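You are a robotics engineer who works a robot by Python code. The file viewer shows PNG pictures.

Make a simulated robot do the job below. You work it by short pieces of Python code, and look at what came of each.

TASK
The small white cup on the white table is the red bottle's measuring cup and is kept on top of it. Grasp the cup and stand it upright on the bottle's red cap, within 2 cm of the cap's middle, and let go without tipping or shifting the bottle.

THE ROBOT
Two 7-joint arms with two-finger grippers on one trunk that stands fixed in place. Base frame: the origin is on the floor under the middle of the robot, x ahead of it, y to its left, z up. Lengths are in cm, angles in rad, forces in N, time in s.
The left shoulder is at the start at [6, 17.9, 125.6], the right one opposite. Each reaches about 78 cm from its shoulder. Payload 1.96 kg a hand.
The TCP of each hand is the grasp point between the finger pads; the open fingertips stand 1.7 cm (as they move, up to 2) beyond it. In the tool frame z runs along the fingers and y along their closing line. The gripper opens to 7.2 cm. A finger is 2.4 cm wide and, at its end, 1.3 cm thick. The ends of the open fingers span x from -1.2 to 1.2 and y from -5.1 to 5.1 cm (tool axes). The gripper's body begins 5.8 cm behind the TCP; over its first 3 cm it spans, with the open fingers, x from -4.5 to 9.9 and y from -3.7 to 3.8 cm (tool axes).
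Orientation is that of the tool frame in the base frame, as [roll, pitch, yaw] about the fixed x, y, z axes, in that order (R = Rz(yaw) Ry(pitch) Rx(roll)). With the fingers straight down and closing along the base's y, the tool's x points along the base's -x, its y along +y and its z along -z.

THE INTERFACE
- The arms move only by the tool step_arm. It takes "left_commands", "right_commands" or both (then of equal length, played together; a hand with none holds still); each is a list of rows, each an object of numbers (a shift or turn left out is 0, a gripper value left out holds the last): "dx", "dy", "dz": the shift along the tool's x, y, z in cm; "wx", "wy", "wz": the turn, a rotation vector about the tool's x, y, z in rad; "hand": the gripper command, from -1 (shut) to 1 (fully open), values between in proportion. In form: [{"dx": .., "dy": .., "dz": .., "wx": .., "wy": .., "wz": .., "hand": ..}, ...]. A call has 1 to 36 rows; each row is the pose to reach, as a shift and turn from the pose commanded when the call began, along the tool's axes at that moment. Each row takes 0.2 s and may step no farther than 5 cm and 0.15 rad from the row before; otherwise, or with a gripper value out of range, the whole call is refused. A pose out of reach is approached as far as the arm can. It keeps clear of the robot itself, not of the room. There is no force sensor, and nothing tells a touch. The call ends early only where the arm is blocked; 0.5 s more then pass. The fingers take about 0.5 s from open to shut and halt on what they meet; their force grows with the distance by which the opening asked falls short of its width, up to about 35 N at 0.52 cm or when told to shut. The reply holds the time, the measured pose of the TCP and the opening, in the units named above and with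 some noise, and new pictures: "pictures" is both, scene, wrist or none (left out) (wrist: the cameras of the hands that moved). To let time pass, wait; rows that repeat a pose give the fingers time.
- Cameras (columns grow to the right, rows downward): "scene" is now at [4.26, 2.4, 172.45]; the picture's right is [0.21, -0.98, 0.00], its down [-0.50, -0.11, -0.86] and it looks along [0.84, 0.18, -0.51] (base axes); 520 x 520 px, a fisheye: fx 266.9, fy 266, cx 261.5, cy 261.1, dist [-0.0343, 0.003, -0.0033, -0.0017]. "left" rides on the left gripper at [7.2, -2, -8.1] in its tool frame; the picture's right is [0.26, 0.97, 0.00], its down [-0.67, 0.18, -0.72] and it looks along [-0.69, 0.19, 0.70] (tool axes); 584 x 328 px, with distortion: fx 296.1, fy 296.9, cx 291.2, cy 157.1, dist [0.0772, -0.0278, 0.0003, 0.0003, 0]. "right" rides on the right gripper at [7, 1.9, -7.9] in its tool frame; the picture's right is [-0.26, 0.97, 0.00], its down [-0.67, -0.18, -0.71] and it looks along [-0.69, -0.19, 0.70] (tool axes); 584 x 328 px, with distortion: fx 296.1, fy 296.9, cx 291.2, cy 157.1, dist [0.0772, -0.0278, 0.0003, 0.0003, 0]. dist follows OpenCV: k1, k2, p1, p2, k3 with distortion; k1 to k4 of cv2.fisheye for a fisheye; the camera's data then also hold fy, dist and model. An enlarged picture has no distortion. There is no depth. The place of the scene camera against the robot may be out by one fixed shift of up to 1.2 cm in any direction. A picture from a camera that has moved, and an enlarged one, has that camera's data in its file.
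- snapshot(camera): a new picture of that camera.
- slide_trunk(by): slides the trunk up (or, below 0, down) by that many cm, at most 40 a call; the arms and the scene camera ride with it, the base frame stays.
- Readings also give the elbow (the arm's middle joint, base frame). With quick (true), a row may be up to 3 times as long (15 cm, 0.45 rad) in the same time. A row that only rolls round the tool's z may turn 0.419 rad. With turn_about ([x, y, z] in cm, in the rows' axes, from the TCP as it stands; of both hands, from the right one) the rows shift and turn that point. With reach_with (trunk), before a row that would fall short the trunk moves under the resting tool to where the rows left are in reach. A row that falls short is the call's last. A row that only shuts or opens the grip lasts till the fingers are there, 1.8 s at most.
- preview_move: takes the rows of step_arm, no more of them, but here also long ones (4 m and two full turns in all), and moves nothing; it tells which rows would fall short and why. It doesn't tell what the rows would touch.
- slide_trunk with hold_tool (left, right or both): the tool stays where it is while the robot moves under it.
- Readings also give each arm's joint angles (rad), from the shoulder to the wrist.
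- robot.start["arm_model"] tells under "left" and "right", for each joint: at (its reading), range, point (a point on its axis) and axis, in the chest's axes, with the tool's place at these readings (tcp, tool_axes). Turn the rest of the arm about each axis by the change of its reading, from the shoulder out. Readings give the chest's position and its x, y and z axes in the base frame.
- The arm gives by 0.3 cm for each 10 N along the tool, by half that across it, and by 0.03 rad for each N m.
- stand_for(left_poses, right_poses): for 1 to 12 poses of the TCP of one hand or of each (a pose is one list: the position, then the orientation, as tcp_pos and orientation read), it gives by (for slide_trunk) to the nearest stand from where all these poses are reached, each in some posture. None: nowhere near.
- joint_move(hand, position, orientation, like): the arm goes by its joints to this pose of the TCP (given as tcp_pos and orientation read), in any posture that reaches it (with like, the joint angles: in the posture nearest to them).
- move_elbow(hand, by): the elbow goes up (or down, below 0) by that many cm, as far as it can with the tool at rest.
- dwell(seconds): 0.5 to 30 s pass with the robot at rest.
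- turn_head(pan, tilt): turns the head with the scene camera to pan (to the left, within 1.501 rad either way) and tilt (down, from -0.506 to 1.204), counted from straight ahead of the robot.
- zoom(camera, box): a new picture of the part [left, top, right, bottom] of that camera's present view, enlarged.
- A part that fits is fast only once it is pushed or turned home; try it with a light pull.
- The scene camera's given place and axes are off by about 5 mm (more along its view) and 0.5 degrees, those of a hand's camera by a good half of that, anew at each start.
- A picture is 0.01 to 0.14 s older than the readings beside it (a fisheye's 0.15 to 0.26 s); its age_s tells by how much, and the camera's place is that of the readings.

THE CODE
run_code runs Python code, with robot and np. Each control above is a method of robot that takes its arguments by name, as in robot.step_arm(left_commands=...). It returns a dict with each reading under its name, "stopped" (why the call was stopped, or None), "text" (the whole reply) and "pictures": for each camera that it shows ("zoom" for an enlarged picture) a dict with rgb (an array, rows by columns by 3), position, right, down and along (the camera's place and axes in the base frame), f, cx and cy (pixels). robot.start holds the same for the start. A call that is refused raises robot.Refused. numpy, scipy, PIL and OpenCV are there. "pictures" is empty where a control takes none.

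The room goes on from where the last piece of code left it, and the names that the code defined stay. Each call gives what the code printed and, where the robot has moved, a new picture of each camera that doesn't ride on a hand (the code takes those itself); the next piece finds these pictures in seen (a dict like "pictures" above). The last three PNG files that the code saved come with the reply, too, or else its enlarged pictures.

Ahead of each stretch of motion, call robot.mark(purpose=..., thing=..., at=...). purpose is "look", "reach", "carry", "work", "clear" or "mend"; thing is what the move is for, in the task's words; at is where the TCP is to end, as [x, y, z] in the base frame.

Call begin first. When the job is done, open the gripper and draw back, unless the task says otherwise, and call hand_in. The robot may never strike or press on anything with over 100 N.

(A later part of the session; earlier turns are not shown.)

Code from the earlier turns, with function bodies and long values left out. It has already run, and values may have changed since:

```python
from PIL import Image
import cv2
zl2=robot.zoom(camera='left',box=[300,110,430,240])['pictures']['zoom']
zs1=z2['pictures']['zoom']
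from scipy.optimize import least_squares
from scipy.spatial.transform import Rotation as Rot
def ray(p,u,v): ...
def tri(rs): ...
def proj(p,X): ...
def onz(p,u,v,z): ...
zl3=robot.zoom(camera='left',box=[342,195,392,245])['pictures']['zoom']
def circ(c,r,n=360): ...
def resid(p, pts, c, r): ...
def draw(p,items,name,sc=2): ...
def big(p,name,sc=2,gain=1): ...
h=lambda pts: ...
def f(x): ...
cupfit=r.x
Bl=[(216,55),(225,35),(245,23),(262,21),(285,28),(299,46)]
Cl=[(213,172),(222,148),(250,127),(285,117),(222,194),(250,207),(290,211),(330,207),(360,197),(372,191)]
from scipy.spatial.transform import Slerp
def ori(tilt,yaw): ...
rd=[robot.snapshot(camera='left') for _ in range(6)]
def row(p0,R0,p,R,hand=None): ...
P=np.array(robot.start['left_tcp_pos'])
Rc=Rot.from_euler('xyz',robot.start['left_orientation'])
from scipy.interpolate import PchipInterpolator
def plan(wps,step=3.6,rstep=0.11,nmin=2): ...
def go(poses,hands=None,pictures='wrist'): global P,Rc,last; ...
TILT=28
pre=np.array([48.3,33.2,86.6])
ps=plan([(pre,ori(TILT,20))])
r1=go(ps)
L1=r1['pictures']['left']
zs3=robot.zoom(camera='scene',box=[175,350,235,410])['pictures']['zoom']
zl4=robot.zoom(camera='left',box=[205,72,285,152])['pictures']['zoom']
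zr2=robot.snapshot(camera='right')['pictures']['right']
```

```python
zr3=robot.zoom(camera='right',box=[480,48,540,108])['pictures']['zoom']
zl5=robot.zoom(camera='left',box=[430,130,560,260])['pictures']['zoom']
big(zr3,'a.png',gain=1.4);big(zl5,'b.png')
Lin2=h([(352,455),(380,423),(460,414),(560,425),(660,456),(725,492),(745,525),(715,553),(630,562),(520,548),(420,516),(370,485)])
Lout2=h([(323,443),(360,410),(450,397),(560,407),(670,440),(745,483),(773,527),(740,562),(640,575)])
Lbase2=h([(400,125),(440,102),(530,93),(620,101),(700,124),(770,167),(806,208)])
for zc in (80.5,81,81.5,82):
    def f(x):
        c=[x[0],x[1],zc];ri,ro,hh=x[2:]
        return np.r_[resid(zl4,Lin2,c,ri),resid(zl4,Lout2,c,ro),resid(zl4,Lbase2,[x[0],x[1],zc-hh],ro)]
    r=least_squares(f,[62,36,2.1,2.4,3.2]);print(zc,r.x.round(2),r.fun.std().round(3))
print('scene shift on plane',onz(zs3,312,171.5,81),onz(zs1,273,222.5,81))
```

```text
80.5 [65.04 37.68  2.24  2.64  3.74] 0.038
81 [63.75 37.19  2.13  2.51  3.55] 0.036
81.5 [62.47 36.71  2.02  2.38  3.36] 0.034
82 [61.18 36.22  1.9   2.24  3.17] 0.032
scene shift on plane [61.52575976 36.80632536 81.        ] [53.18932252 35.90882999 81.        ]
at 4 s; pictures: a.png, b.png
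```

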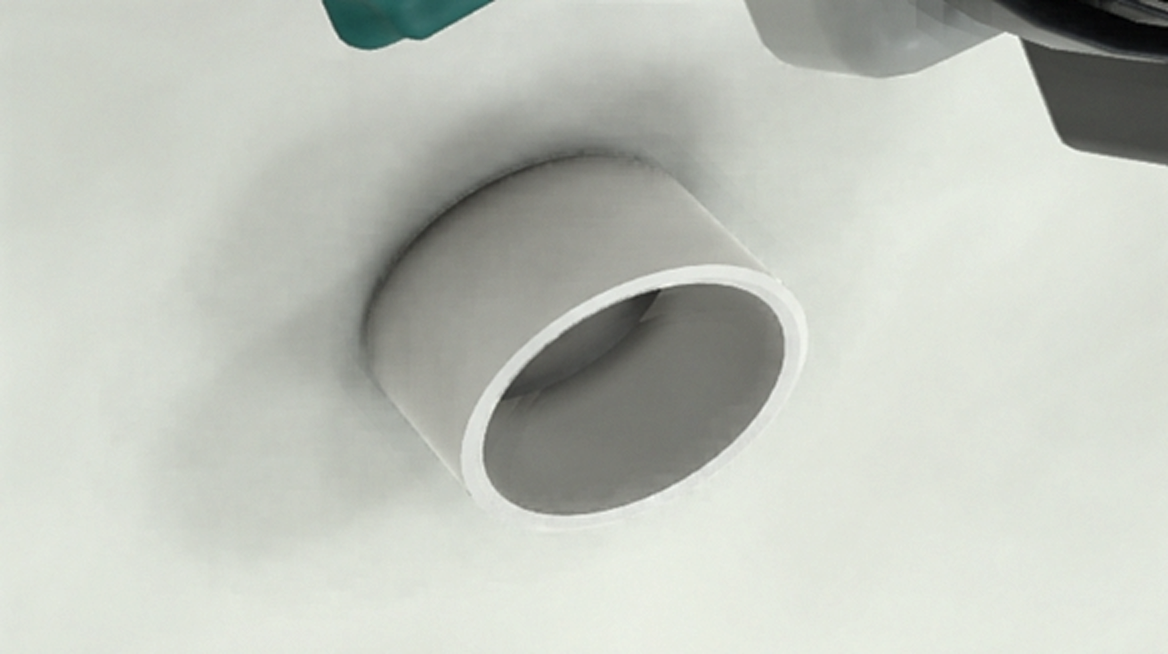

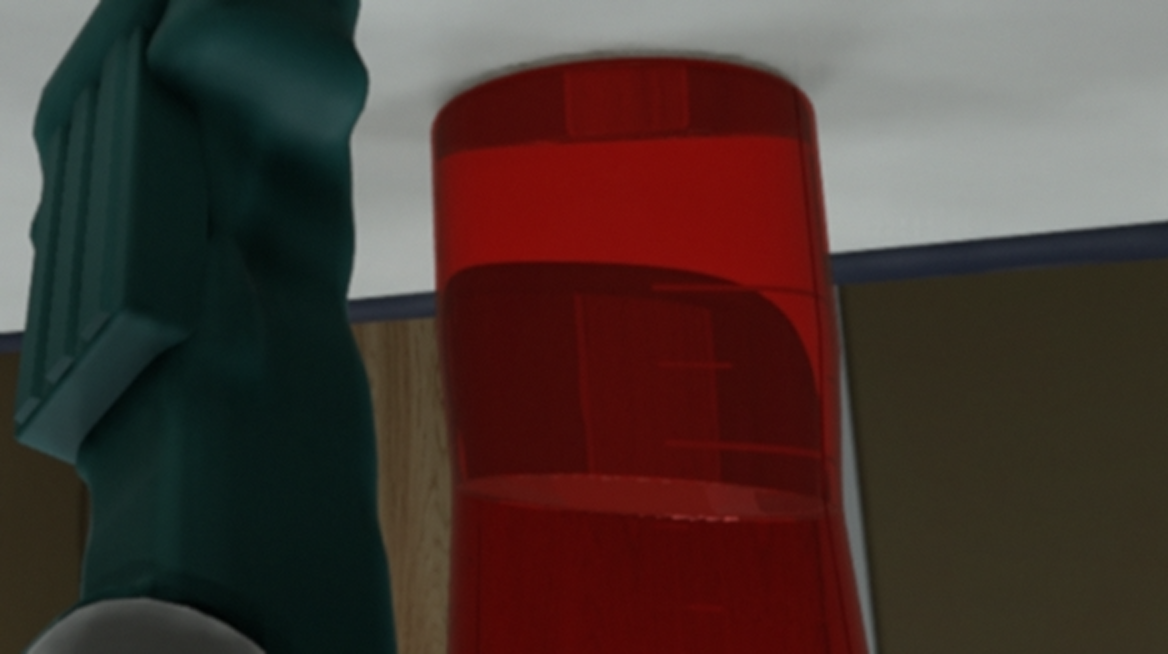

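```python
Rin2=h([(483,455),(505,392),(570,328),(640,294),(705,283),(760,298),(785,345),(765,405),(700,470),(630,505),(565,515),(505,498)])
Rout2=h([(461,460),(490,385),(560,317),(640,276),(715,264),(775,282),(807,340)])
Rbase2=h([(367,335),(385,278),(440,216),(510,174),(590,154)])
def f(x):
    c=x[:3];ri,ro,hh=x[3:]
    cb=[c[0],c[1],c[2]-hh]
    return np.r_[2*resid(zl4,Lin2,c,ri),2*resid(zl4,Lout2,c,ro),2*resid(zl4,Lbase2,cb,ro),resid(zr3,Rin2,c,ri),resid(zr3,Rout2,c,ro),resid(zr3,Rbase2,cb,ro)]
r=least_squares(f,[62.5,36.7,81.5,2.1,2.4,3.3]);print(r.x.round(2),r.fun.std())
print(tri([ray(zl4,274,244),ray(zr3,317,199.5)]))
Bl2=h([(434,130),(450,102),(500,79),(570,63),(650,57),(730,63),(785,81),(812,108)])
for zt in (77.5,77.8,78.1,78.4,78.7):
  for p,pts in((zl2,Bl),(zl5,Bl2)):
    rr=least_squares(lambda x:resid(p,pts,[x[0],x[1],zt],x[2]),[54,60,3.3]);print('base',zt,rr.x.round(2),rr.fun.std().round(3))
# azimuth of bottle's axis from the present camera
def az(p,u,v):
    o,d=ray(p,u,v);return np.degrees(np.arctan2(d[1],d[0]))
a1=[az(zl5,*q) for q in h([(434,150),(818,150),(439,300),(831,300)])];print(a1)
a0=[az(zl2,*q) for q in [(217,70),(304,65)]];print(a0)
for tilt in(28,32):
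    rows=[row(P,Rc,[62.6,36.7,81],ori(tilt,19)),row(P,Rc,[57,44,100],ori(tilt,28)),row(P,Rc,[54.6,60.6,105],ori(tilt,41)),row(P,Rc,[54.6,60.6,101],ori(tilt,41))]
    print(tilt,robot.preview_move(left_commands=rows)['text'])
```

```text
[62.17 36.46 81.63  2.    2.37  3.3 ] 0.3200680297360851
(array([62.50720317, 36.40773218, 81.32594249]), [np.float64(0.31), np.float64(0.31)])
base 77.5 [54.88 60.8   3.29] 0.063
base 77.5 [55.07 62.81  3.5 ] 0.075
base 77.8 [54.65 60.66  3.26] 0.063
base 77.8 [54.71 62.01  3.42] 0.074
base 78.1 [54.42 60.52  3.24] 0.062
base 78.1 [54.35 61.2   3.34] 0.072
base 78.4 [54.19 60.37  3.22] 0.062
base 78.4 [53.99 60.39  3.26] 0.07
base 78.7 [53.96 60.23  3.2 ] 0.062
base 78.7 [53.63 59.58  3.18] 0.068
[np.float64(60.614643891771884), np.float64(71.21063588473774), np.float64(60.62094354911934), np.float64(71.13330624393295)]
[np.float64(27.26118889312705), np.float64(36.46433784957642)]
28 every row is in reach
32 every row is in reach
at 4 s; pictures: scene
```

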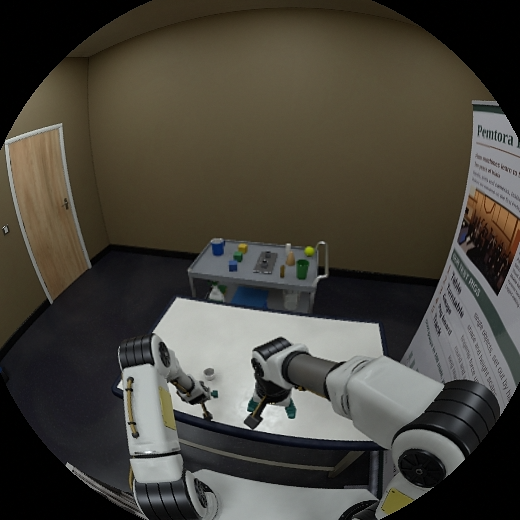

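```python
TILT=30
G=np.array([62.2,36.55,81.25]);u=np.array([np.cos(np.radians(19)),np.sin(np.radians(19)),0])
robot.mark(purpose='reach',thing='small white cup',at=G.tolist())
ps=plan([(G-4.5*u+[0,0,2.8],ori(TILT,19)),(G,ori(TILT,19))],step=2.4);print(len(ps))
r2=go(ps)
L2=r2['pictures']['left'];big(L2,'a.png')
print({k:v for k,v in L2.items() if k!='rgb'})
zl6=robot.zoom(camera='left',box=[170,40,410,240])['pictures']['zoom'];print({k:v for k,v in zl6.items() if k!='rgb'})
draw(zl6,[(circ([62.2,36.6,81.6],2.35,120),(0,255,0)),(circ([62.2,36.6,78.3],2.35,120),(0,0,255))],'b.png')
```

```text
9
time: 6.0
left_tcp_pos: [62.27, 36.59, 81.36]
left_orientation: [3.14, 0.521, -2.803]
left_opening: 7.23
left_joint angles: [0.22, 1.696, -0.222, 0.733, 0.56, 0.22, -0.314]
left_elbow: [31.61, 24.36, 118.97]
right_tcp_pos: [33.57, 6.21, 117.06]
right_orientation: [-3.141, -0.001, 3.141]
right_opening: 7.21
right_joint angles: [-0.564, 0.208, 0.173, 1.988, -0.045, 0.951, 0.757]
right_elbow: [13.23, -12.68, 151.36]
left joints allow a turn about the tool's z of: [3.665, -3.665]
trunk travel left (down, up): [-80.1, 18.9]
chest position: [0.32, 0.07, 125.72]
chest axes: [[1.0, -0.0001, -0.002], [0.0001, 1.0, -0.001], [0.002, 0.001, 1.0]]
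head pan, tilt: [0.215, 0.538]
cmd [62.2  36.55 81.25] [-3.142  0.524 -2.81 ] stopped None
{'position': array([53.32, 31.39, 84.76]), 'right': array([-0.5357,  0.8345, -0.1292]), 'down': array([0.1553, 0.2477, 0.9563]), 'along': array([ 0.83  ,  0.4922, -0.2622]), 'f': 296.1, 'cx': 291.2, 'cy': 157.1, 'fy': 296.9, 'dist': array([ 0.0772, -0.0278,  0.0003,  0.0003,  0.    ]), 'model': 'radial', 'age_s': 0.041}
{'position': array([53.32, 31.39, 84.76]), 'right': array([-0.5357,  0.8345, -0.1292]), 'down': array([0.1553, 0.2477, 0.9563]), 'along': array([ 0.83  ,  0.4922, -0.2622]), 'f': 490.1, 'cx': 293.9, 'cy': 191.1, 'age_s': 0.041}
at 6 s; pictures: scene, a.png, b.png
```

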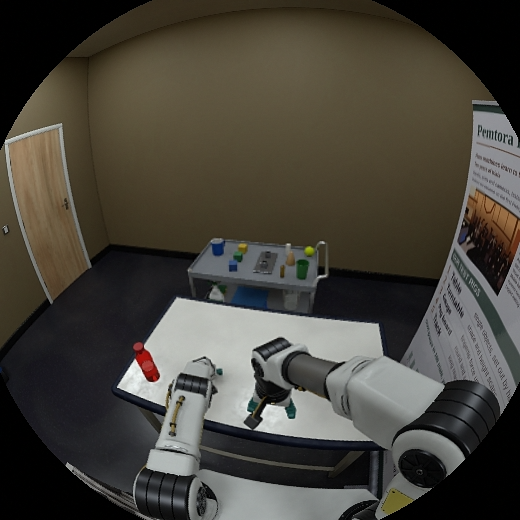

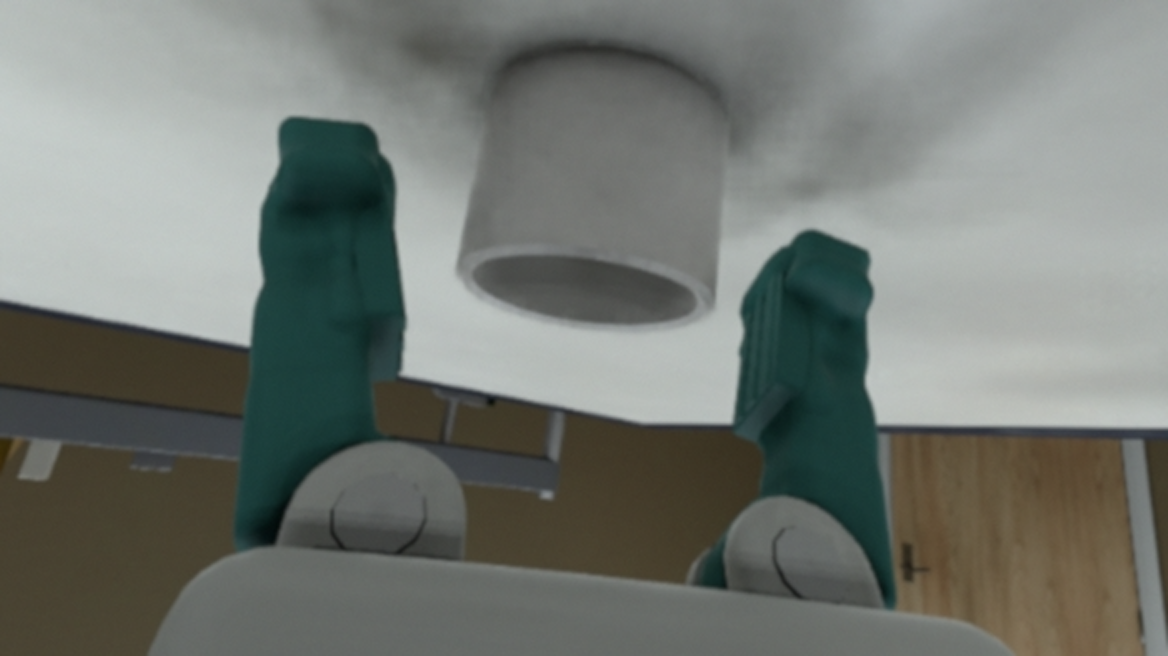

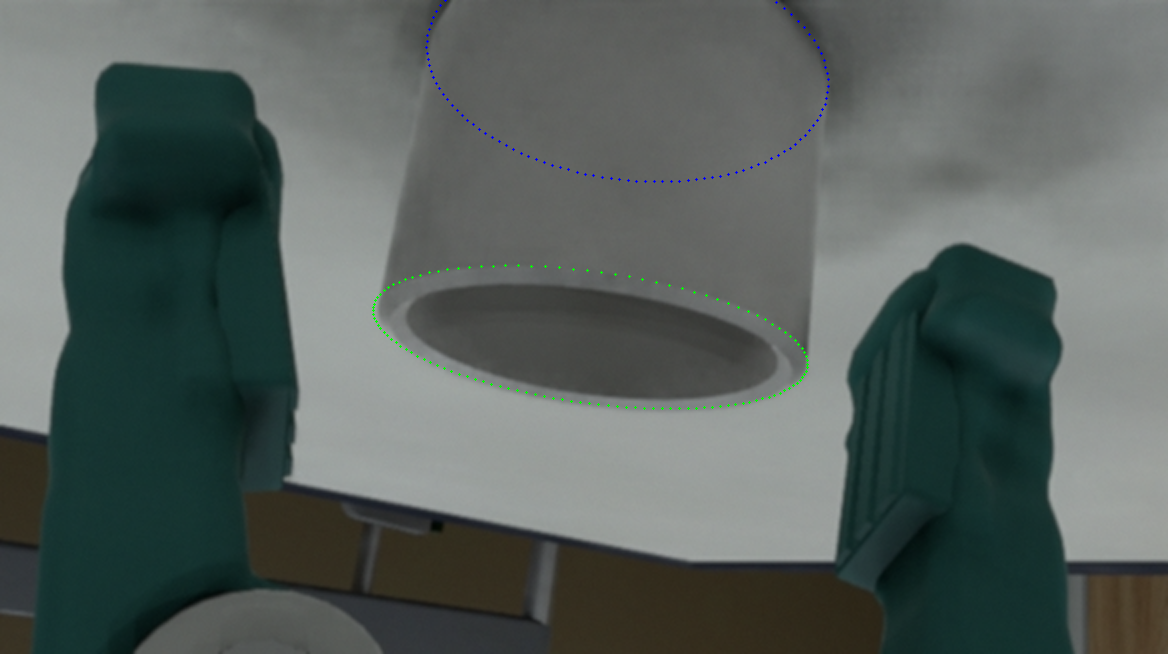

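```python
zl6b=robot.zoom(camera='left',box=[180,10,400,180])['pictures']['zoom']
robot.mark(purpose='reach',thing='small white cup',at=G.tolist())
r3=go([(P,Rc)],hands=[0.12])
L3=r3['pictures']['left'];big(L3,'a.png')
zl7=robot.zoom(camera='left',box=[180,10,400,180])['pictures']['zoom'];big(zl7,'b.png')
zs4=robot.zoom(camera='scene',box=[120,335,175,390])['pictures']['zoom'];big(zs4,'c.png',sc=1)
print({k:v for k,v in zs4.items() if k!='rgb'})
```

```text
time: 7.0
left_tcp_pos: [62.26, 36.6, 81.34]
left_orientation: [-3.139, 0.527, -2.81]
left_opening: 4.58
left_joint angles: [0.23, 1.693, -0.199, 0.742, 0.557, 0.208, -0.339]
left_elbow: [31.5, 24.45, 119.11]
right_tcp_pos: [33.48, 6.24, 117.04]
right_orientation: [-3.141, -0.001, 3.141]
right_opening: 7.21
right_joint angles: [-0.564, 0.208, 0.171, 1.988, -0.045, 0.951, 0.757]
right_elbow: [13.11, -12.56, 151.78]
left joints allow a turn about the tool's z of: [3.665, -3.665]
trunk travel left (down, up): [-80.1, 18.9]
chest position: [0.33, 0.08, 125.72]
chest axes: [[1.0, 0.0, -0.0021], [0.0, 1.0, -0.0011], [0.0021, 0.0011, 1.0]]
head pan, tilt: [0.215, 0.538]
cmd [62.2  36.55 81.25] [-3.142  0.524 -2.81 ] stopped None
{'position': array([  4.47,   2.38, 172.44]), 'right': array([ 2.123e-01, -9.772e-01,  6.000e-04]), 'down': array([-0.5025, -0.1097, -0.8576]), 'along': array([ 0.8381,  0.1817, -0.5143]), 'f': 1652.9, 'cx': 1095.0, 'cy': -486.8, 'age_s': 0.225}
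at 7 s; pictures: scene, a.png, b.png, c.png
```

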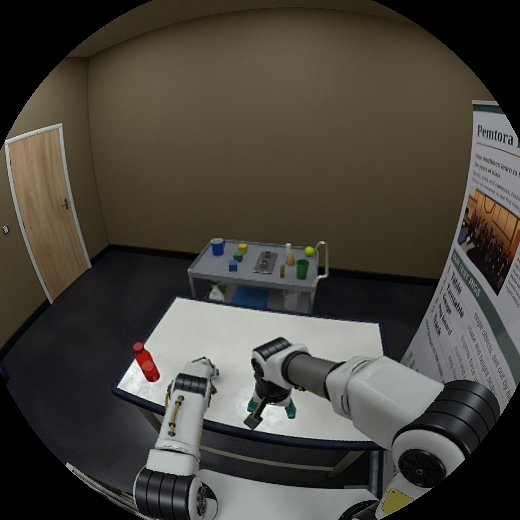

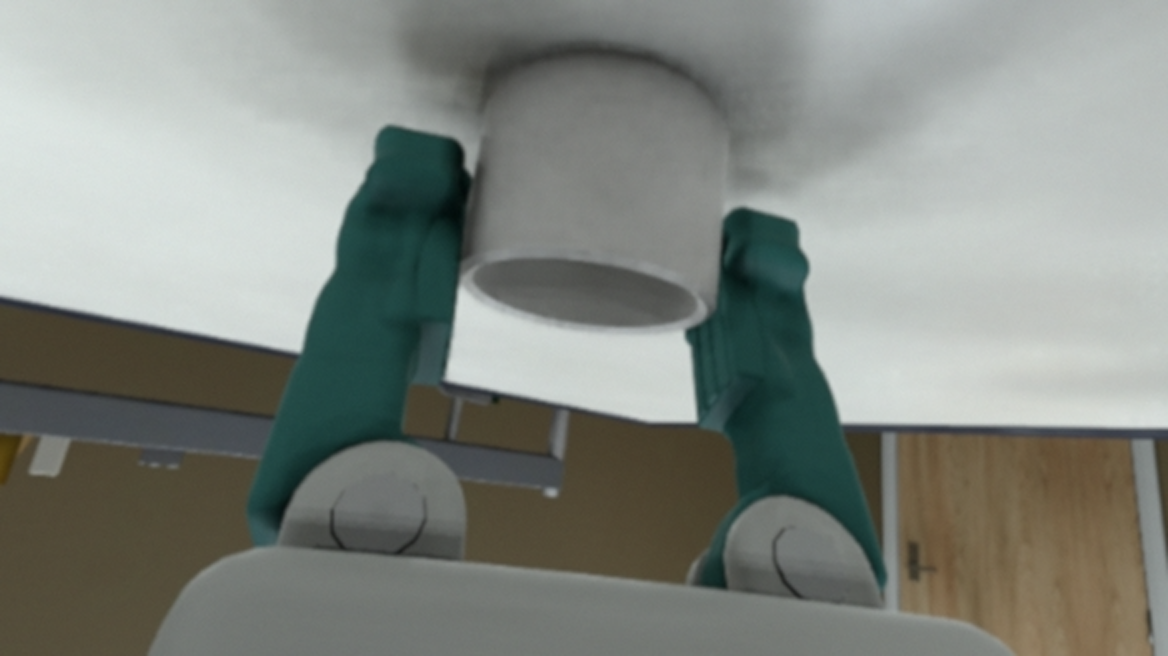

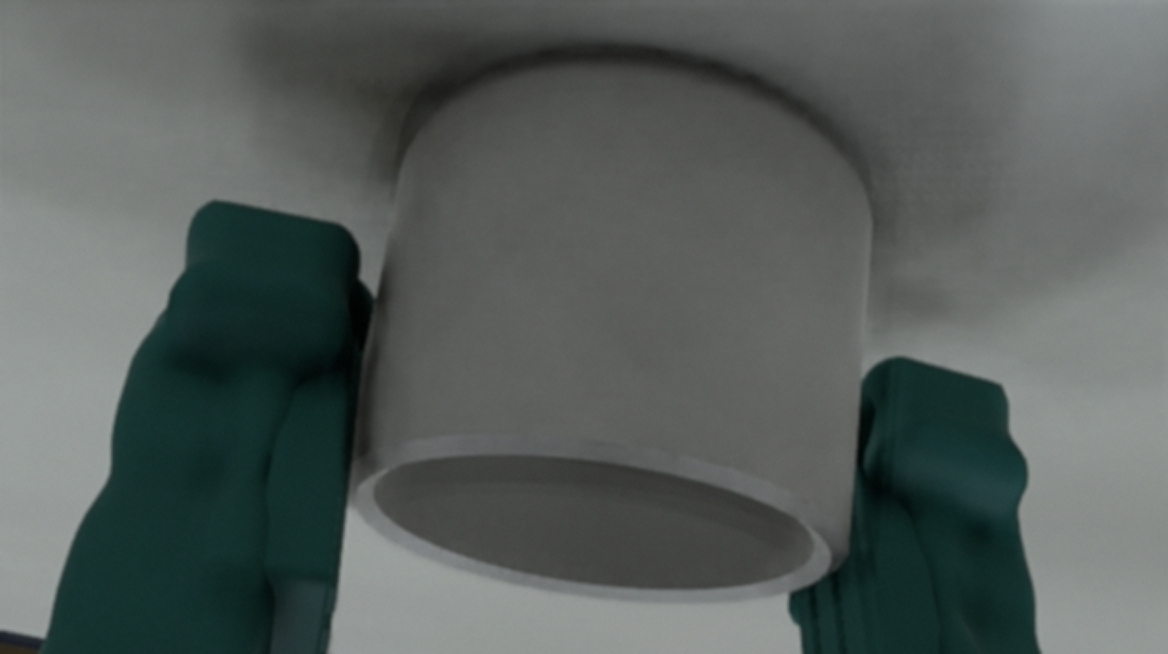

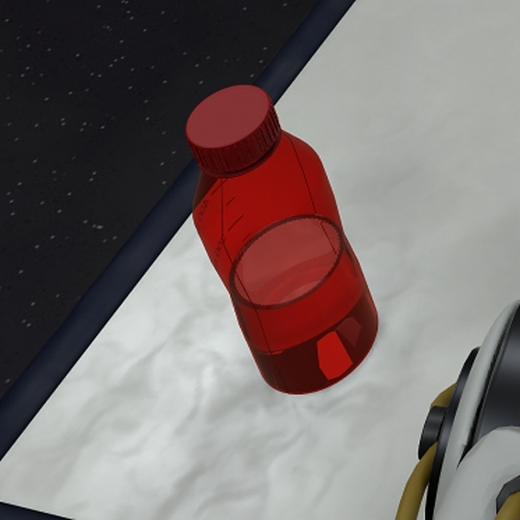

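```python
Rm=Rot.from_euler('xyz',r3['left_orientation']);Pm=np.array(r3['left_tcp_pos'])
camT={k:Rm.inv().apply(L3[k]) for k in('right','down','along')};camT['position']=Rm.inv().apply(L3['position']-Pm)
def camat(p,R):
    c={k:R.apply(camT[k]) for k in('right','down','along')};c['position']=p+R.apply(camT['position']);c.update(f=296.1,cx=291.2,cy=157.1);return c
cap=np.array([54.1,60.3,98.8]);YAW=40
fw=np.array([np.cos(np.radians(YAW)),np.sin(np.radians(YAW)),0]);lf=np.array([-fw[1],fw[0],0])
im=L3['rgb'].copy()
for (b,rt,up),col in zip([(3,7,2.5),(2,7,3),(4,8,3),(1.5,6,2.5)],[(255,0,0),(0,255,0),(0,0,255),(255,255,0)]):
    p=cap+[0,0,3.05+up]-b*fw-rt*lf
    for q in proj(camat(p,ori(TILT,YAW)),circ(cap,2.1,200)): cv2.circle(im,(int(q[0]),int(q[1])),0,col,-1)
    print(p.round(1))
Image.fromarray(im).resize((1168,656)).save('a.png')
```

```text
[ 56.3  53.  104.4]
[ 57.1  53.7 104.8]
[ 56.2  51.6 104.8]
[ 56.8  54.7 104.4]
at 7 s; pictures: a.png
```

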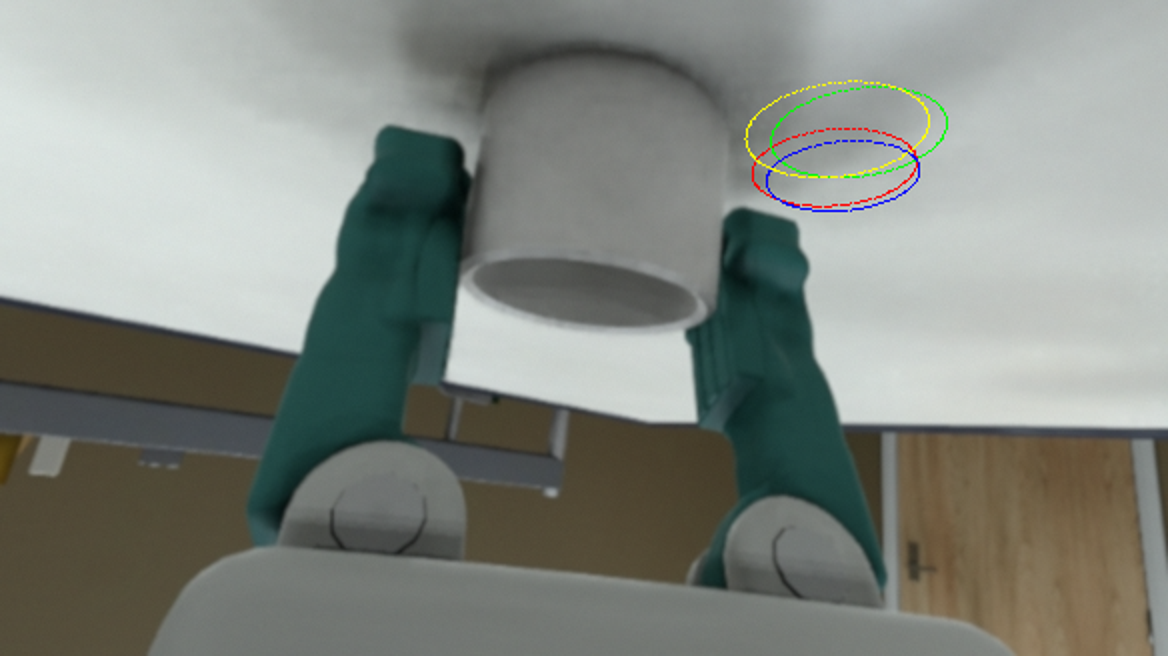

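```python
robot.mark(purpose='carry',thing='small white cup',at=[54.1,60.3,101.85])
ps=plan([([61.9,36.8,85.5],ori(TILT,20)),([59.8,43,99],ori(TILT,30)),([56.8,53.3,104.6],ori(TILT,YAW))],step=3.2);print(len(ps))
print(robot.preview_move(left_commands=[row(P,Rc,p,R) for p,R in ps])['text'])
r4=go(ps)
L4=r4['pictures']['left'];big(L4,'a.png')
zl8=robot.zoom(camera='left',box=[350,10,500,130])['pictures']['zoom'];big(zl8,'b.png')
zl9=robot.zoom(camera='left',box=[180,10,400,180])['pictures']['zoom'];big(zl9,'c.png')
print({k:v for k,v in zl8.items() if k!='rgb'})
```

```text
13
every row is in reach
time: 10.2
left_tcp_pos: [56.84, 53.29, 104.83]
left_orientation: [3.14, 0.526, -2.442]
left_opening: 4.58
left_joint angles: [0.339, 1.07, -0.438, 1.176, 0.599, 0.469, -0.232]
left_elbow: [29.34, 27.68, 135.83]
right_tcp_pos: [33.47, 6.23, 117.04]
right_orientation: [-3.141, -0.001, 3.141]
right_opening: 7.21
right_joint angles: [-0.562, 0.206, 0.171, 1.988, -0.044, 0.951, 0.756]
right_elbow: [13.11, -12.56, 151.78]
left joints allow a turn about the tool's z of: [3.665, -3.491]
trunk travel left (down, up): [-80.1, 18.9]
chest position: [0.31, 0.12, 125.69]
chest axes: [[1.0, 0.0, -0.0019], [0.0, 1.0, -0.0014], [0.0019, 0.0014, 1.0]]
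head pan, tilt: [0.215, 0.538]
cmd [ 56.8  53.3 104.6] [-3.142  0.524 -2.443] stopped None
{'position': array([ 50.25,  45.25, 108.17]), 'right': array([-0.795 ,  0.5921, -0.1318]), 'down': array([0.0529, 0.2842, 0.9573]), 'along': array([ 0.6042,  0.7541, -0.2573]), 'f': 823.0, 'cx': -69.6, 'cy': 400.1, 'age_s': 0.028}
at 10 s; pictures: scene, a.png, b.png, c.png
```

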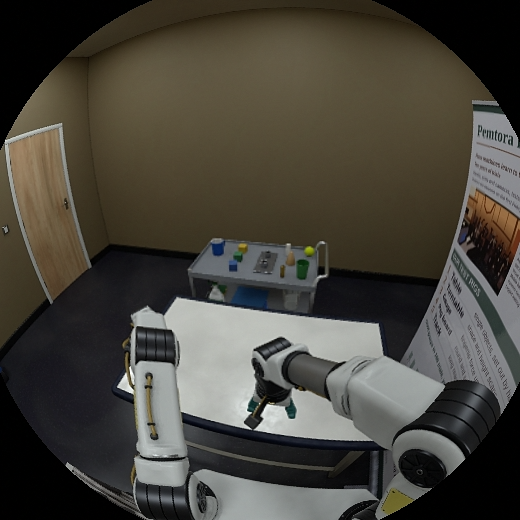

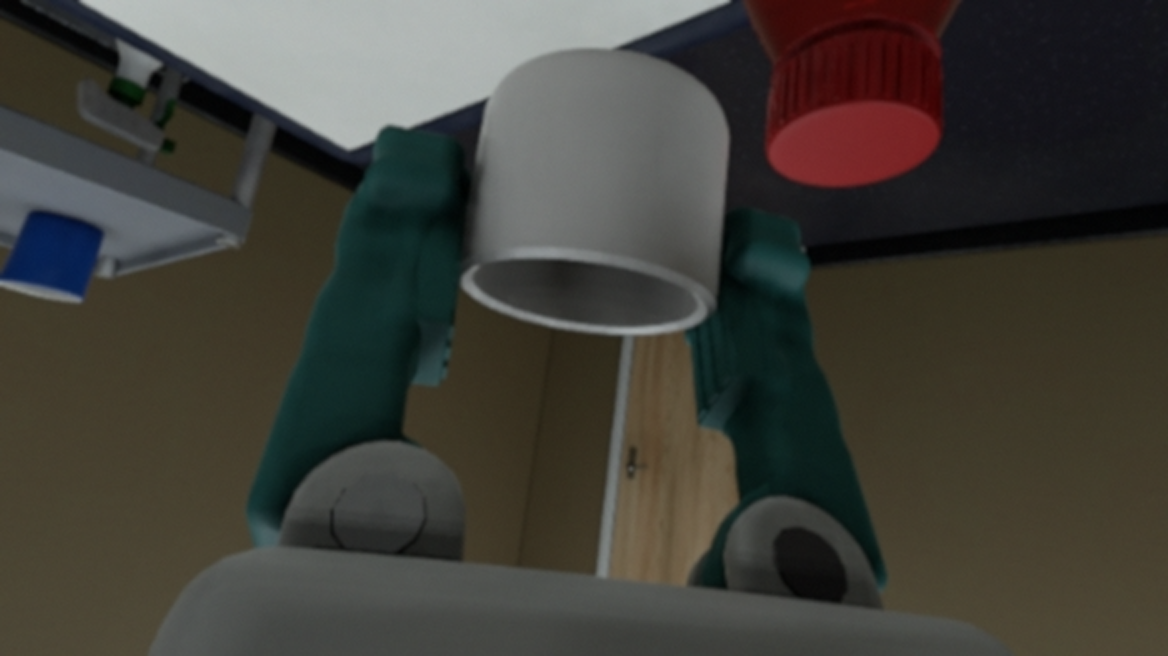

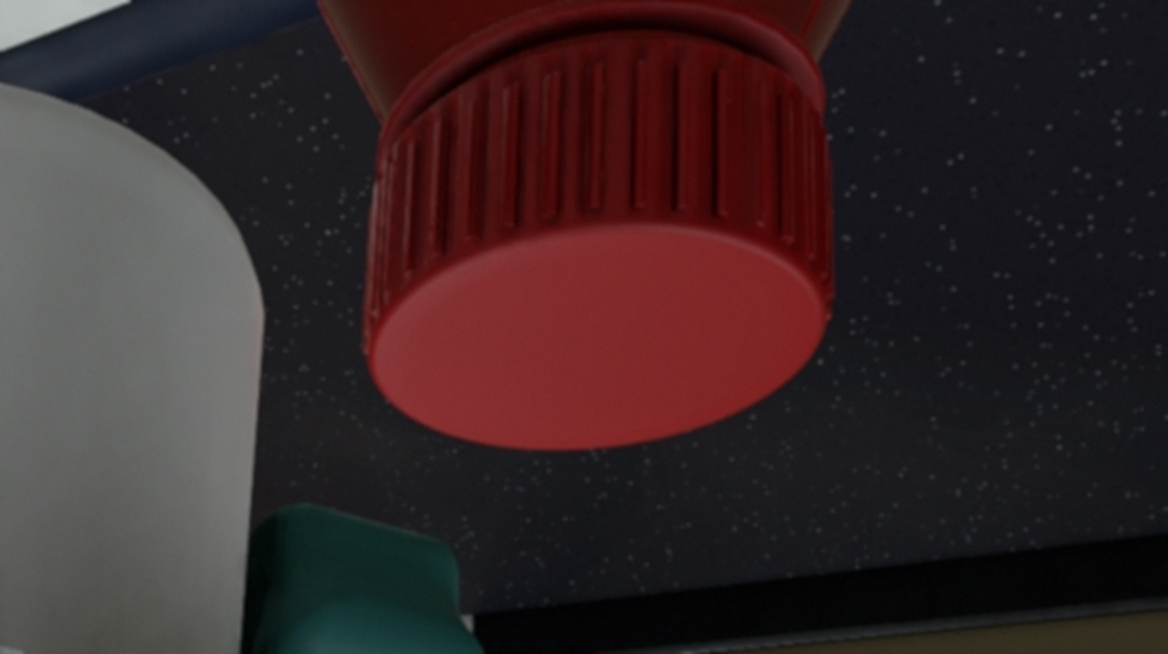

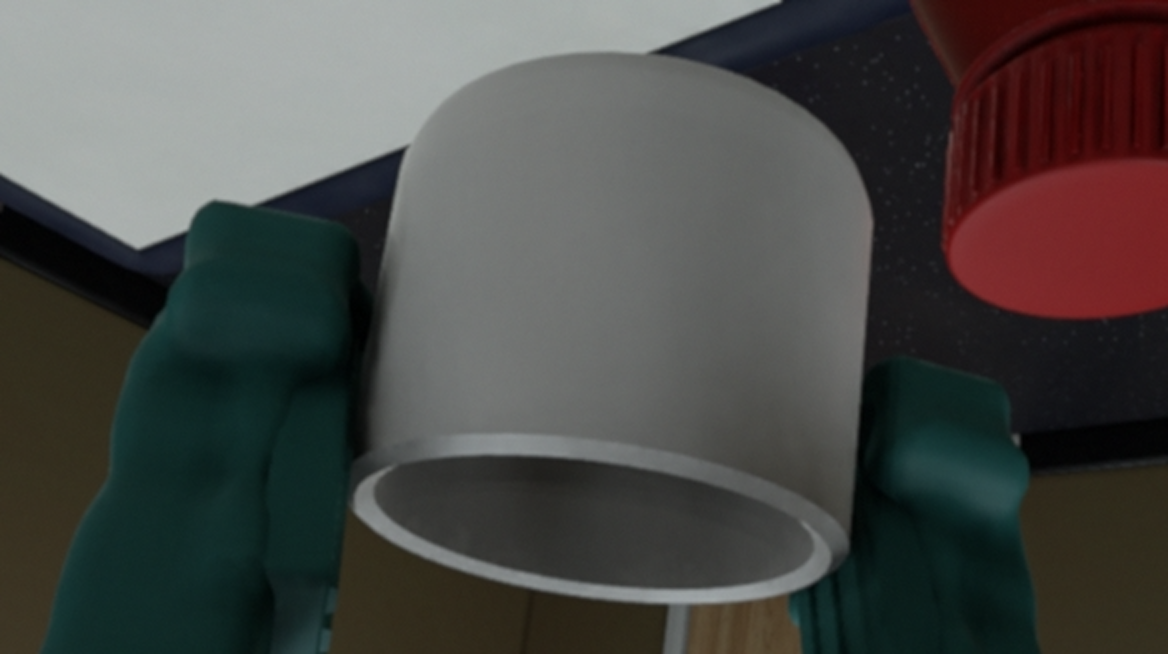

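```python
Cl2=h([(372,362),(385,322),(430,281),(500,246),(580,227),(660,222),(740,233),(800,265),(825,305),(812,350),(760,395),(690,429),(620,445),(550,450),(470,442),(405,413)])
def f(x):
    return np.r_[2*resid(zl8,Cl2,x[:3],x[3]),resid(zl3,Cl,x[:3],x[3])]
r=least_squares(f,[54.1,60.3,98.8,2.1]);print('cap',r.x.round(2),r.fun.std())
for zc in (98.4,98.8,99.2):
    for p,pts in((zl8,Cl2),(zl3,Cl)):
        rr=least_squares(lambda x:resid(p,pts,[x[0],x[1],zc],x[2]),[54,60,2]);print('cap',zc,rr.x.round(2),rr.fun.std().round(3))
capfit=r.x
# cup in hand
Cin=h([(374,494),(400,468),(470,456),(540,455),(640,467),(740,495),(800,525),(815,550),(785,576),(690,589),(590,583),(480,559),(400,524)])
Cout=h([(353,498),(385,457),(450,437),(540,432),(640,444),(740,470),(820,510),(848,548),(800,589),(690,604),(590,598),(480,574),(385,531)])
Cb=h([(409,150),(440,104),(490,72),(550,56),(610,52),(690,61),(760,84),(820,123),(860,175),(873,220)])
def circ3(c,n,r,N=720):
    n=n/np.linalg.norm(n);a=np.cross(n,[1,0,0]);a/=np.linalg.norm(a);b=np.cross(n,a);t=np.linspace(0,2*np.pi,N,endpoint=False)
    return c+r*(np.outer(np.cos(t),a)+np.outer(np.sin(t),b))
def res3(p,pts,c,n,r):
    n=n/np.linalg.norm(n);o=[]
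    for u_,v_ in pts:
        oo,d=ray(p,u_,v_);X=oo+d*((c-oo)@n)/(d@n);o.append(np.linalg.norm(X-c)-r)
    return np.array(o)
RO=2.35
def f(x):
    c=x[:3];n=np.array([x[3],x[4],1]);n/=np.linalg.norm(n)
    return np.r_[res3(zl9,Cin,c,n,x[5]),res3(zl9,Cout,c,n,RO),res3(zl9,Cb,c-n*x[6],n,x[7])]
r=least_squares(f,[56.8,53.3,105.1,0,0,2,3.3,2.3]);print('cup',r.x.round(3),r.fun.std())
n=np.array([r.x[3],r.x[4],1]);cupb=r.x[:3]-n*r.x[6];print('cup base',cupb.round(2),'rel TCP',(cupb-r4['left_tcp_pos']).round(2))
# same fit for the cup while it stood on the table
Tin=h([(407,320),(440,293),(520,284),(620,292),(710,316),(775,360),(740,389),(660,399),(560,392),(460,363)])
for zc in (81.4,81.6,81.8):
    rr=least_squares(lambda x:resid(zl6,Tin,[x[0],x[1],zc],x[2]),[62,36,2]);print(zc,rr.x.round(2),rr.fun.std().round(3))
    rr=least_squares(lambda x:resid(zl4,Lin2,[x[0],x[1],zc],x[2]),[62,36,2]);print(zc,rr.x.round(2),rr.fun.std().round(3))
draw(zl9,[(circ3(r.x[:3],n,RO,150),(0,255,0)),(circ3(cupb,n,r.x[7],150),(0,0,255)),(circ(capfit[:3],capfit[3],100),(255,255,0))],'a.png')
```

```text
cap [54.08 60.28 98.89  2.02] 0.0741906359293722
cap 98.4 [54.3  61.1   2.12] 0.032
cap 98.4 [54.67 60.67  2.11] 0.029
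cap 98.8 [54.13 60.45  2.03] 0.03
cap 98.8 [54.12 60.32  2.08] 0.029
cap 99.2 [53.97 59.8   1.95] 0.029
cap 99.2 [53.56 59.97  2.05] 0.028
cup [ 5.67610e+01  5.34000e+01  1.05079e+02 -1.00000e-02 -1.10000e-02
  1.94900e+00  3.43200e+00  2.33000e+00] 0.060011501401055635
cup base [ 56.8   53.44 101.65] rel TCP [-0.04  0.15 -3.18]
81.4 [62.77 36.94  2.08] 0.035
81.4 [62.73 36.8   2.04] 0.041
81.6 [62.21 36.61  1.96] 0.033
81.6 [62.22 36.61  1.99] 0.04
81.8 [61.64 36.28  1.84] 0.031
81.8 [61.7  36.41  1.95] 0.039
at 10 s; pictures: a.png
```

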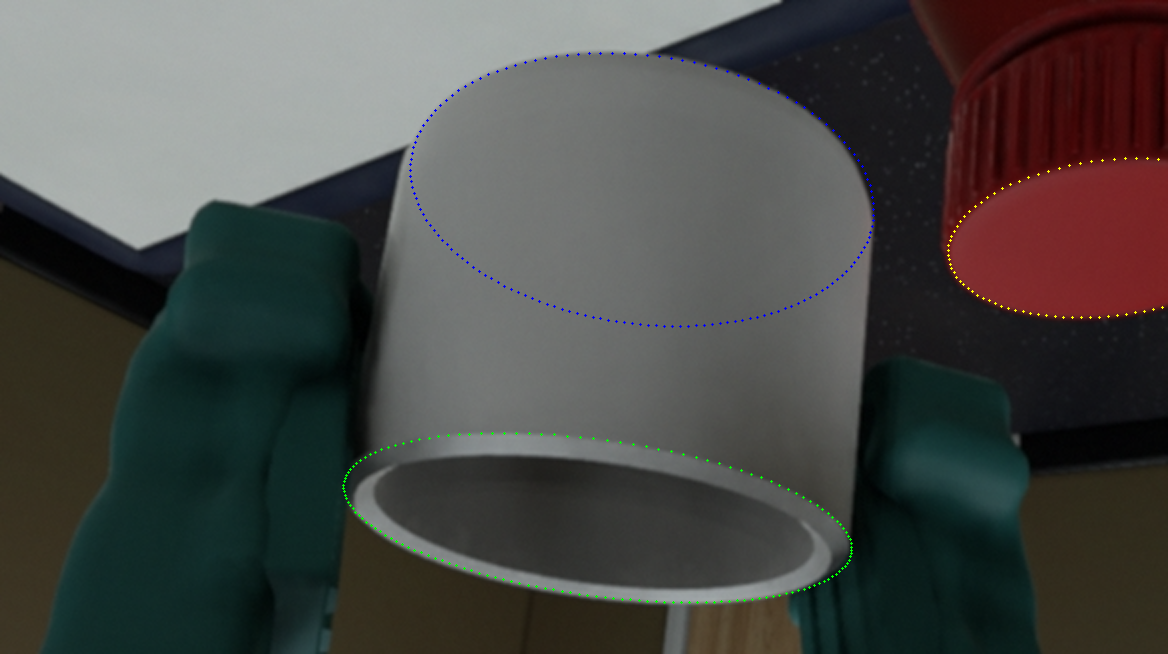

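```python
T=np.array([54.08,60.2,101.85]);RT=ori(TILT,YAW)
robot.mark(purpose='carry',thing='small white cup',at=T.tolist())
pts=[[56.45,54.2,104.6],[55.7,56.1,104.5],[54.9,58.1,104.2],[54.3,59.6,103.7],[54.1,60.15,103.1],[54.08,60.2,102.55],[54.08,60.2,102.15],T]
r5=go([(np.array(p),RT) for p in pts])
L5=r5['pictures']['left'];big(L5,'a.png')
zl10=robot.zoom(camera='left',box=[200,0,400,112])['pictures']['zoom']
cb=np.array(r5['left_tcp_pos'])+[-0.04,0.15,-3.18]
draw(zl10,[(circ(capfit[:3],2.1,100),(255,255,0)),(circ(capfit[:3]-[0,0,1.9],2.1,100),(0,255,255)),(circ(cb,2.33,100),(0,0,255))],'b.png')
zr4=robot.snapshot(camera='right')['pictures']['right'];big(zr4,'c.png',gain=1.3)
```

```text
time: 12.4
left_tcp_pos: [54.03, 60.15, 102.1]
left_orientation: [3.14, 0.526, -2.442]
left_opening: 4.58
left_joint angles: [0.543, 1.208, -0.367, 0.972, 0.609, 0.511, -0.351]
left_elbow: [27.81, 32.65, 132.19]
right_tcp_pos: [33.47, 6.24, 117.04]
right_orientation: [-3.141, -0.001, 3.141]
right_opening: 7.21
right_joint angles: [-0.562, 0.206, 0.171, 1.988, -0.044, 0.951, 0.754]
right_elbow: [13.11, -12.56, 151.78]
left joints allow a turn about the tool's z of: [3.316, -3.491]
trunk travel left (down, up): [-80.1, 18.9]
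chest position: [0.23, 0.22, 125.63]
chest axes: [[1.0, 0.0, -0.0018], [0.0, 1.0, -0.0017], [0.0018, 0.0017, 1.0]]
head pan, tilt: [0.215, 0.538]
cmd [ 54.08  60.2  101.85] [-3.142  0.524 -2.443] stopped None
at 12 s; pictures: scene, a.png, b.png, c.png
```

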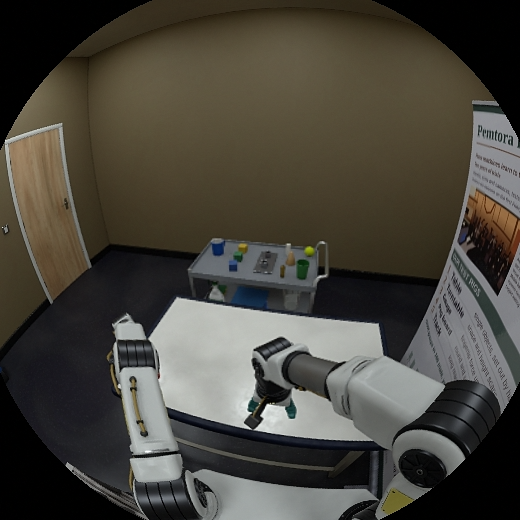

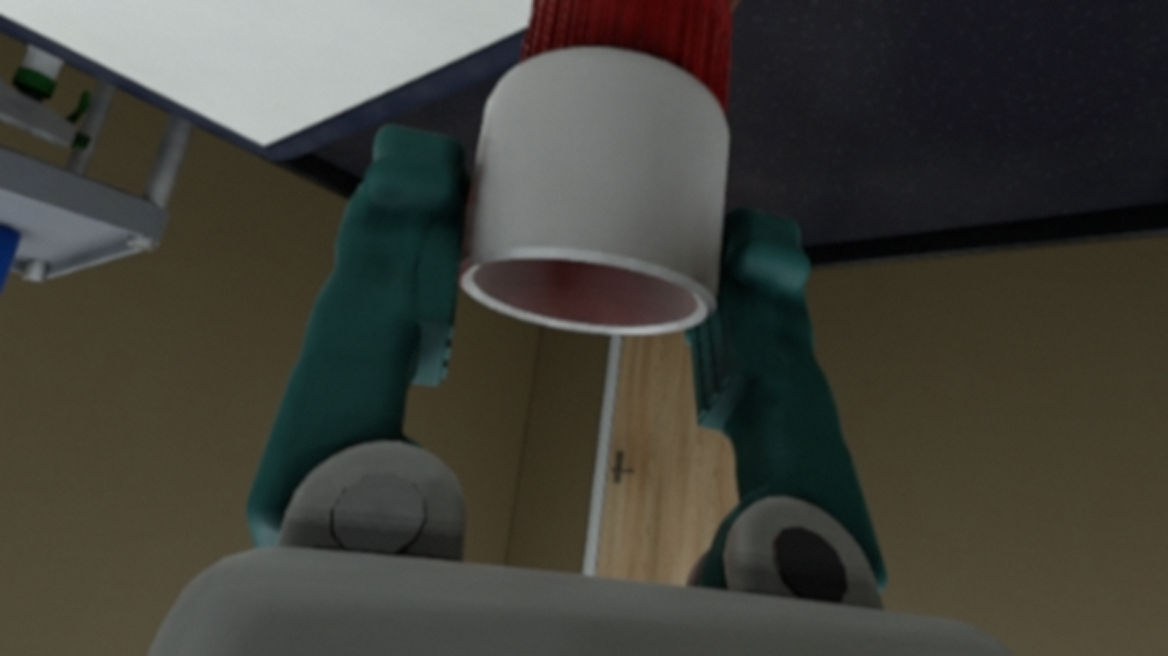

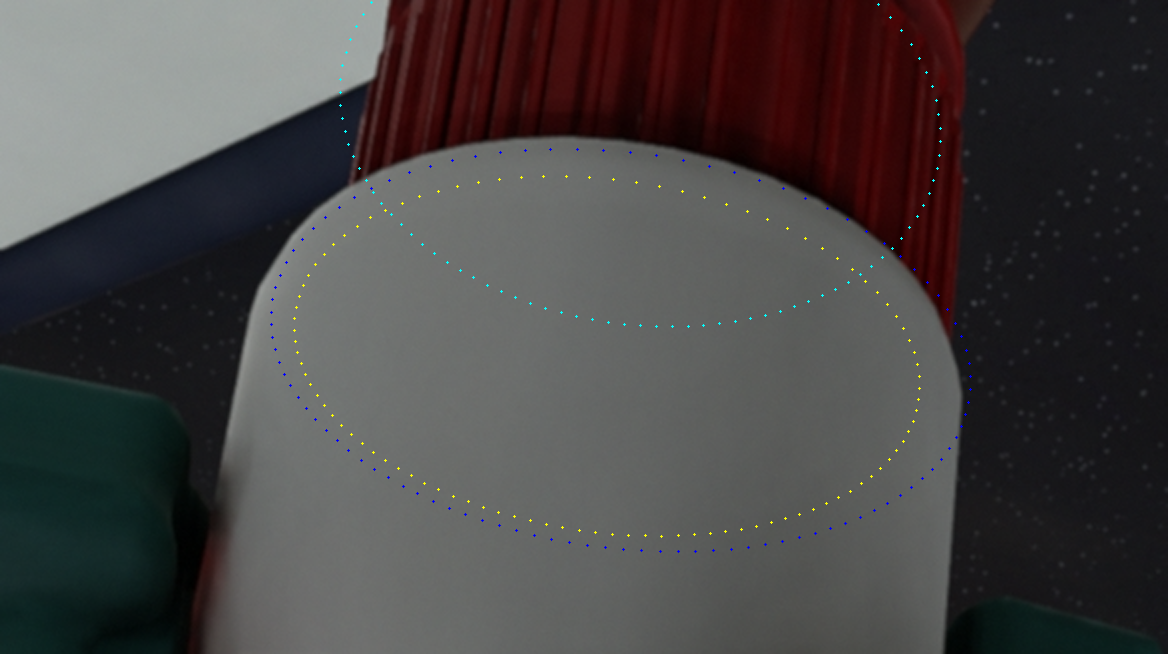

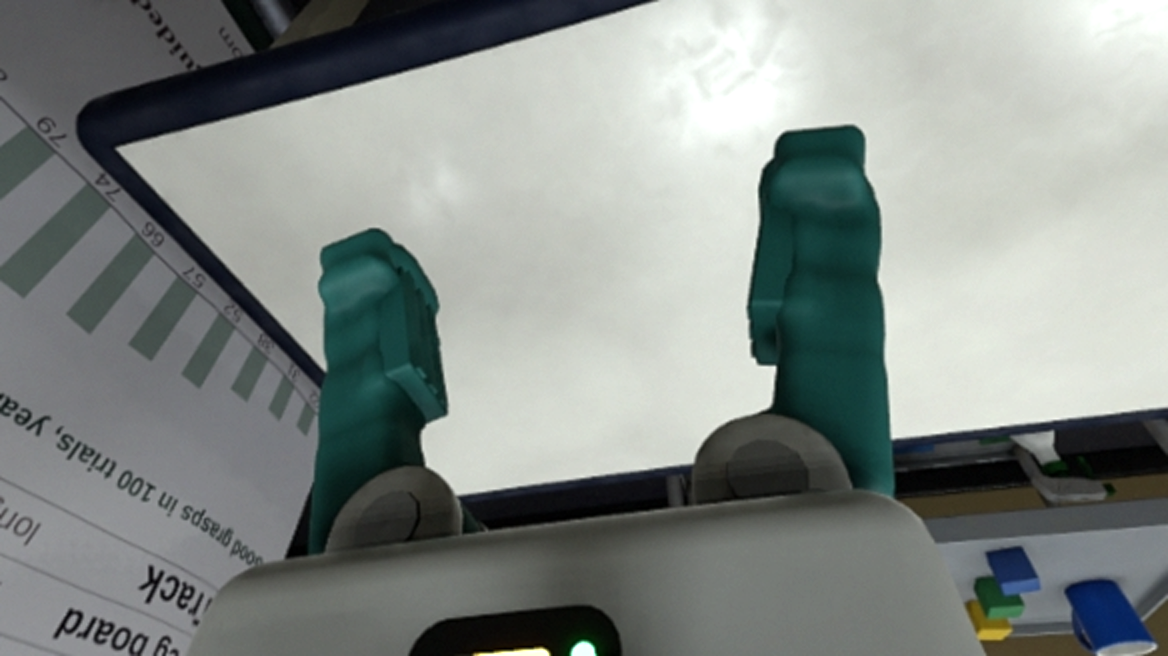

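```python
zl11=robot.zoom(camera='left',box=[180,10,400,180])['pictures']['zoom']
def axis_from(p,Lp,Rp):
    a=np.mean([az(p,*q) for q in h(Lp)]);b=np.mean([az(p,*q) for q in h(Rp)])
    return (a+b)/2,abs(a-b)/2
a8,w8=axis_from(zl8,[(364,335),(368,250),(374,180)],[(833,290),(833,220),(831,150)])
a10,w10=axis_from(zl10,[(350,182),(362,130),(377,70)],[(953,330),(958,260),(962,180)])
def hr(p,a): return np.r_[p['position'][:2],0],np.array([np.cos(np.radians(a)),np.sin(np.radians(a)),0])
X,_=tri([hr(zl8,a8),hr(zl10,a10)]);print(X,a8,w8,a10,w10)
d8=np.linalg.norm(X[:2]-zl8['position'][:2]);d10=np.linalg.norm(X[:2]-zl10['position'][:2])
print('radius',d8*np.sin(np.radians(w8)),d10*np.sin(np.radians(w10)))
rr=least_squares(lambda x:resid(zl8,Cl2,[X[0],X[1],x[0]],x[1]),[98.9,2]);print('cap z',rr.x,rr.fun.std())
Cb2=h([(262,285),(300,228),(350,186),(450,148),(560,135),(680,149),(790,186),(880,240),(940,315),(961,390)])
for R_ in (2.28,2.33,2.38):
    rr=least_squares(lambda x:resid(zl10,Cb2,x,R_),cb);print('cup base',R_,rr.x.round(2),rr.fun.std().round(3))
d=np.hstack([zl9['rgb'][:,150:450],zl11['rgb'][:,150:450]]);Image.fromarray(cv2.resize(d,None,fx=2,fy=2)).save('a.png')
```

```text
[54.22556637 60.79003267  0.        ] 75.64994410867169 7.723610407145038 52.2941583834037 11.430267257424923
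radius 2.1557560138753664 2.179240282225374
cap z [98.58866674  2.08095531] 0.031236954025431925
cup base 2.28 [53.92 60.1  98.98] 0.018
cup base 2.33 [54.06 60.28 98.84] 0.018
cup base 2.38 [54.2  60.45 98.7 ] 0.019
at 12 s; pictures: a.png
```

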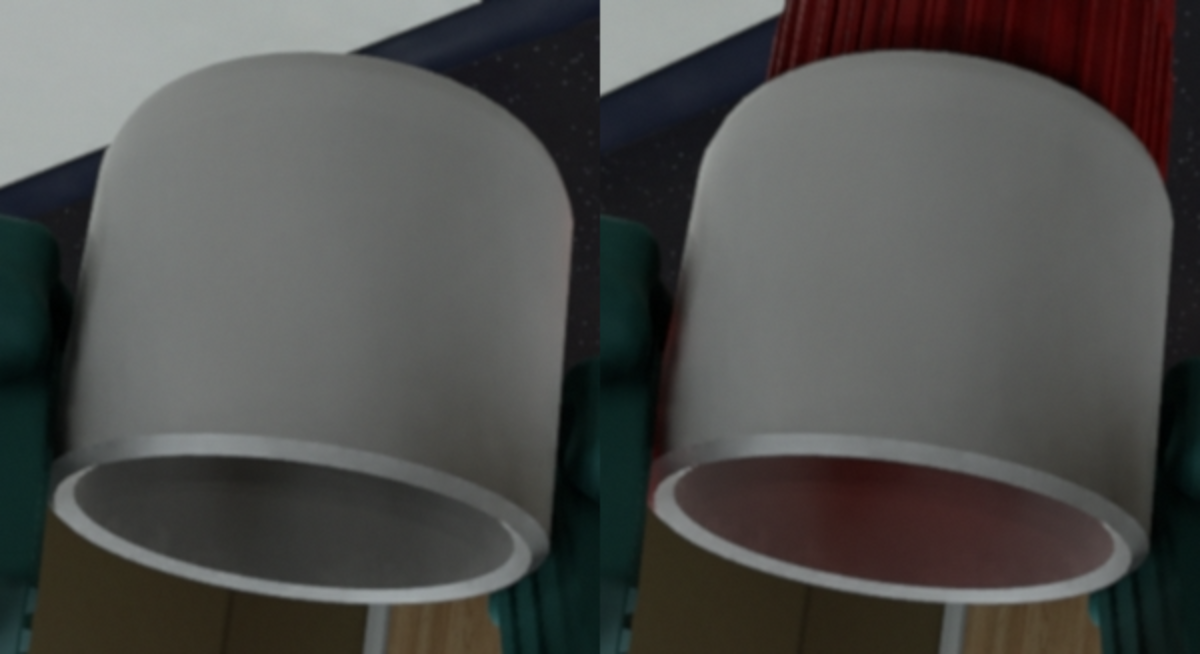

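```python
T2=T+[0.1,0.33,-0.28]
robot.mark(purpose='carry',thing='small white cup',at=T2.tolist())
r6=go([(T+[0.09,0.3,-0.1],RT),(T2,RT)])
zl12=robot.zoom(camera='left',box=[200,0,400,112])['pictures']['zoom'];big(zl12,'a.png')
robot.mark(purpose='clear',thing='small white cup',at=T2.tolist())
r7=go([(T2,RT)]*2,hands=[0.45,1.0])
big(r7['pictures']['left'],'b.png')
zl13=robot.zoom(camera='left',box=[200,0,400,112])['pictures']['zoom'];big(zl13,'c.png')
```

```text
time: 13.0
left_tcp_pos: [54.2, 60.46, 102.06]
left_orientation: [3.138, 0.527, -2.442]
left_opening: 4.58
left_joint angles: [0.55, 1.227, -0.372, 0.941, 0.606, 0.524, -0.344]
left_elbow: [28.05, 32.77, 131.58]
right_tcp_pos: [33.52, 6.3, 117.01]
right_orientation: [-3.141, -0.001, 3.141]
right_opening: 7.21
right_joint angles: [-0.562, 0.208, 0.171, 1.988, -0.044, 0.951, 0.754]
right_elbow: [13.11, -12.56, 151.78]
left joints allow a turn about the tool's z of: [3.316, -3.491]
trunk travel left (down, up): [-80.1, 18.9]
chest position: [0.19, 0.07, 125.5]
chest axes: [[1.0, 0.0, -0.0013], [0.0, 1.0, -0.001], [0.0013, 0.001, 1.0]]
head pan, tilt: [0.215, 0.538]
cmd [ 54.18  60.53 101.57] [-3.142  0.524 -2.443] stopped None
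time: 14.8
left_tcp_pos: [54.1, 60.45, 101.84]
left_orientation: [3.141, 0.522, -2.443]
left_opening: 7.21
left_joint angles: [0.55, 1.229, -0.372, 0.941, 0.604, 0.527, -0.342]
left_elbow: [27.95, 32.91, 131.93]
right_tcp_pos: [33.55, 6.23, 117.07]
right_orientation: [-3.141, -0.001, 3.141]
right_opening: 7.21
right_joint angles: [-0.562, 0.206, 0.171, 1.988, -0.044, 0.951, 0.754]
right_elbow: [13.11, -12.56, 151.78]
left joints allow a turn about the tool's z of: [3.316, -3.491]
trunk travel left (down, up): [-80.1, 18.9]
chest position: [0.17, 0.19, 125.6]
chest axes: [[1.0, 0.0, -0.0019], [0.0, 1.0, -0.0017], [0.0019, 0.0017, 1.0]]
head pan, tilt: [0.215, 0.538]
cmd [ 54.18  60.53 101.57] [-3.142  0.524 -2.443] stopped None
at 15 s; pictures: scene, a.png, b.png, c.png
```

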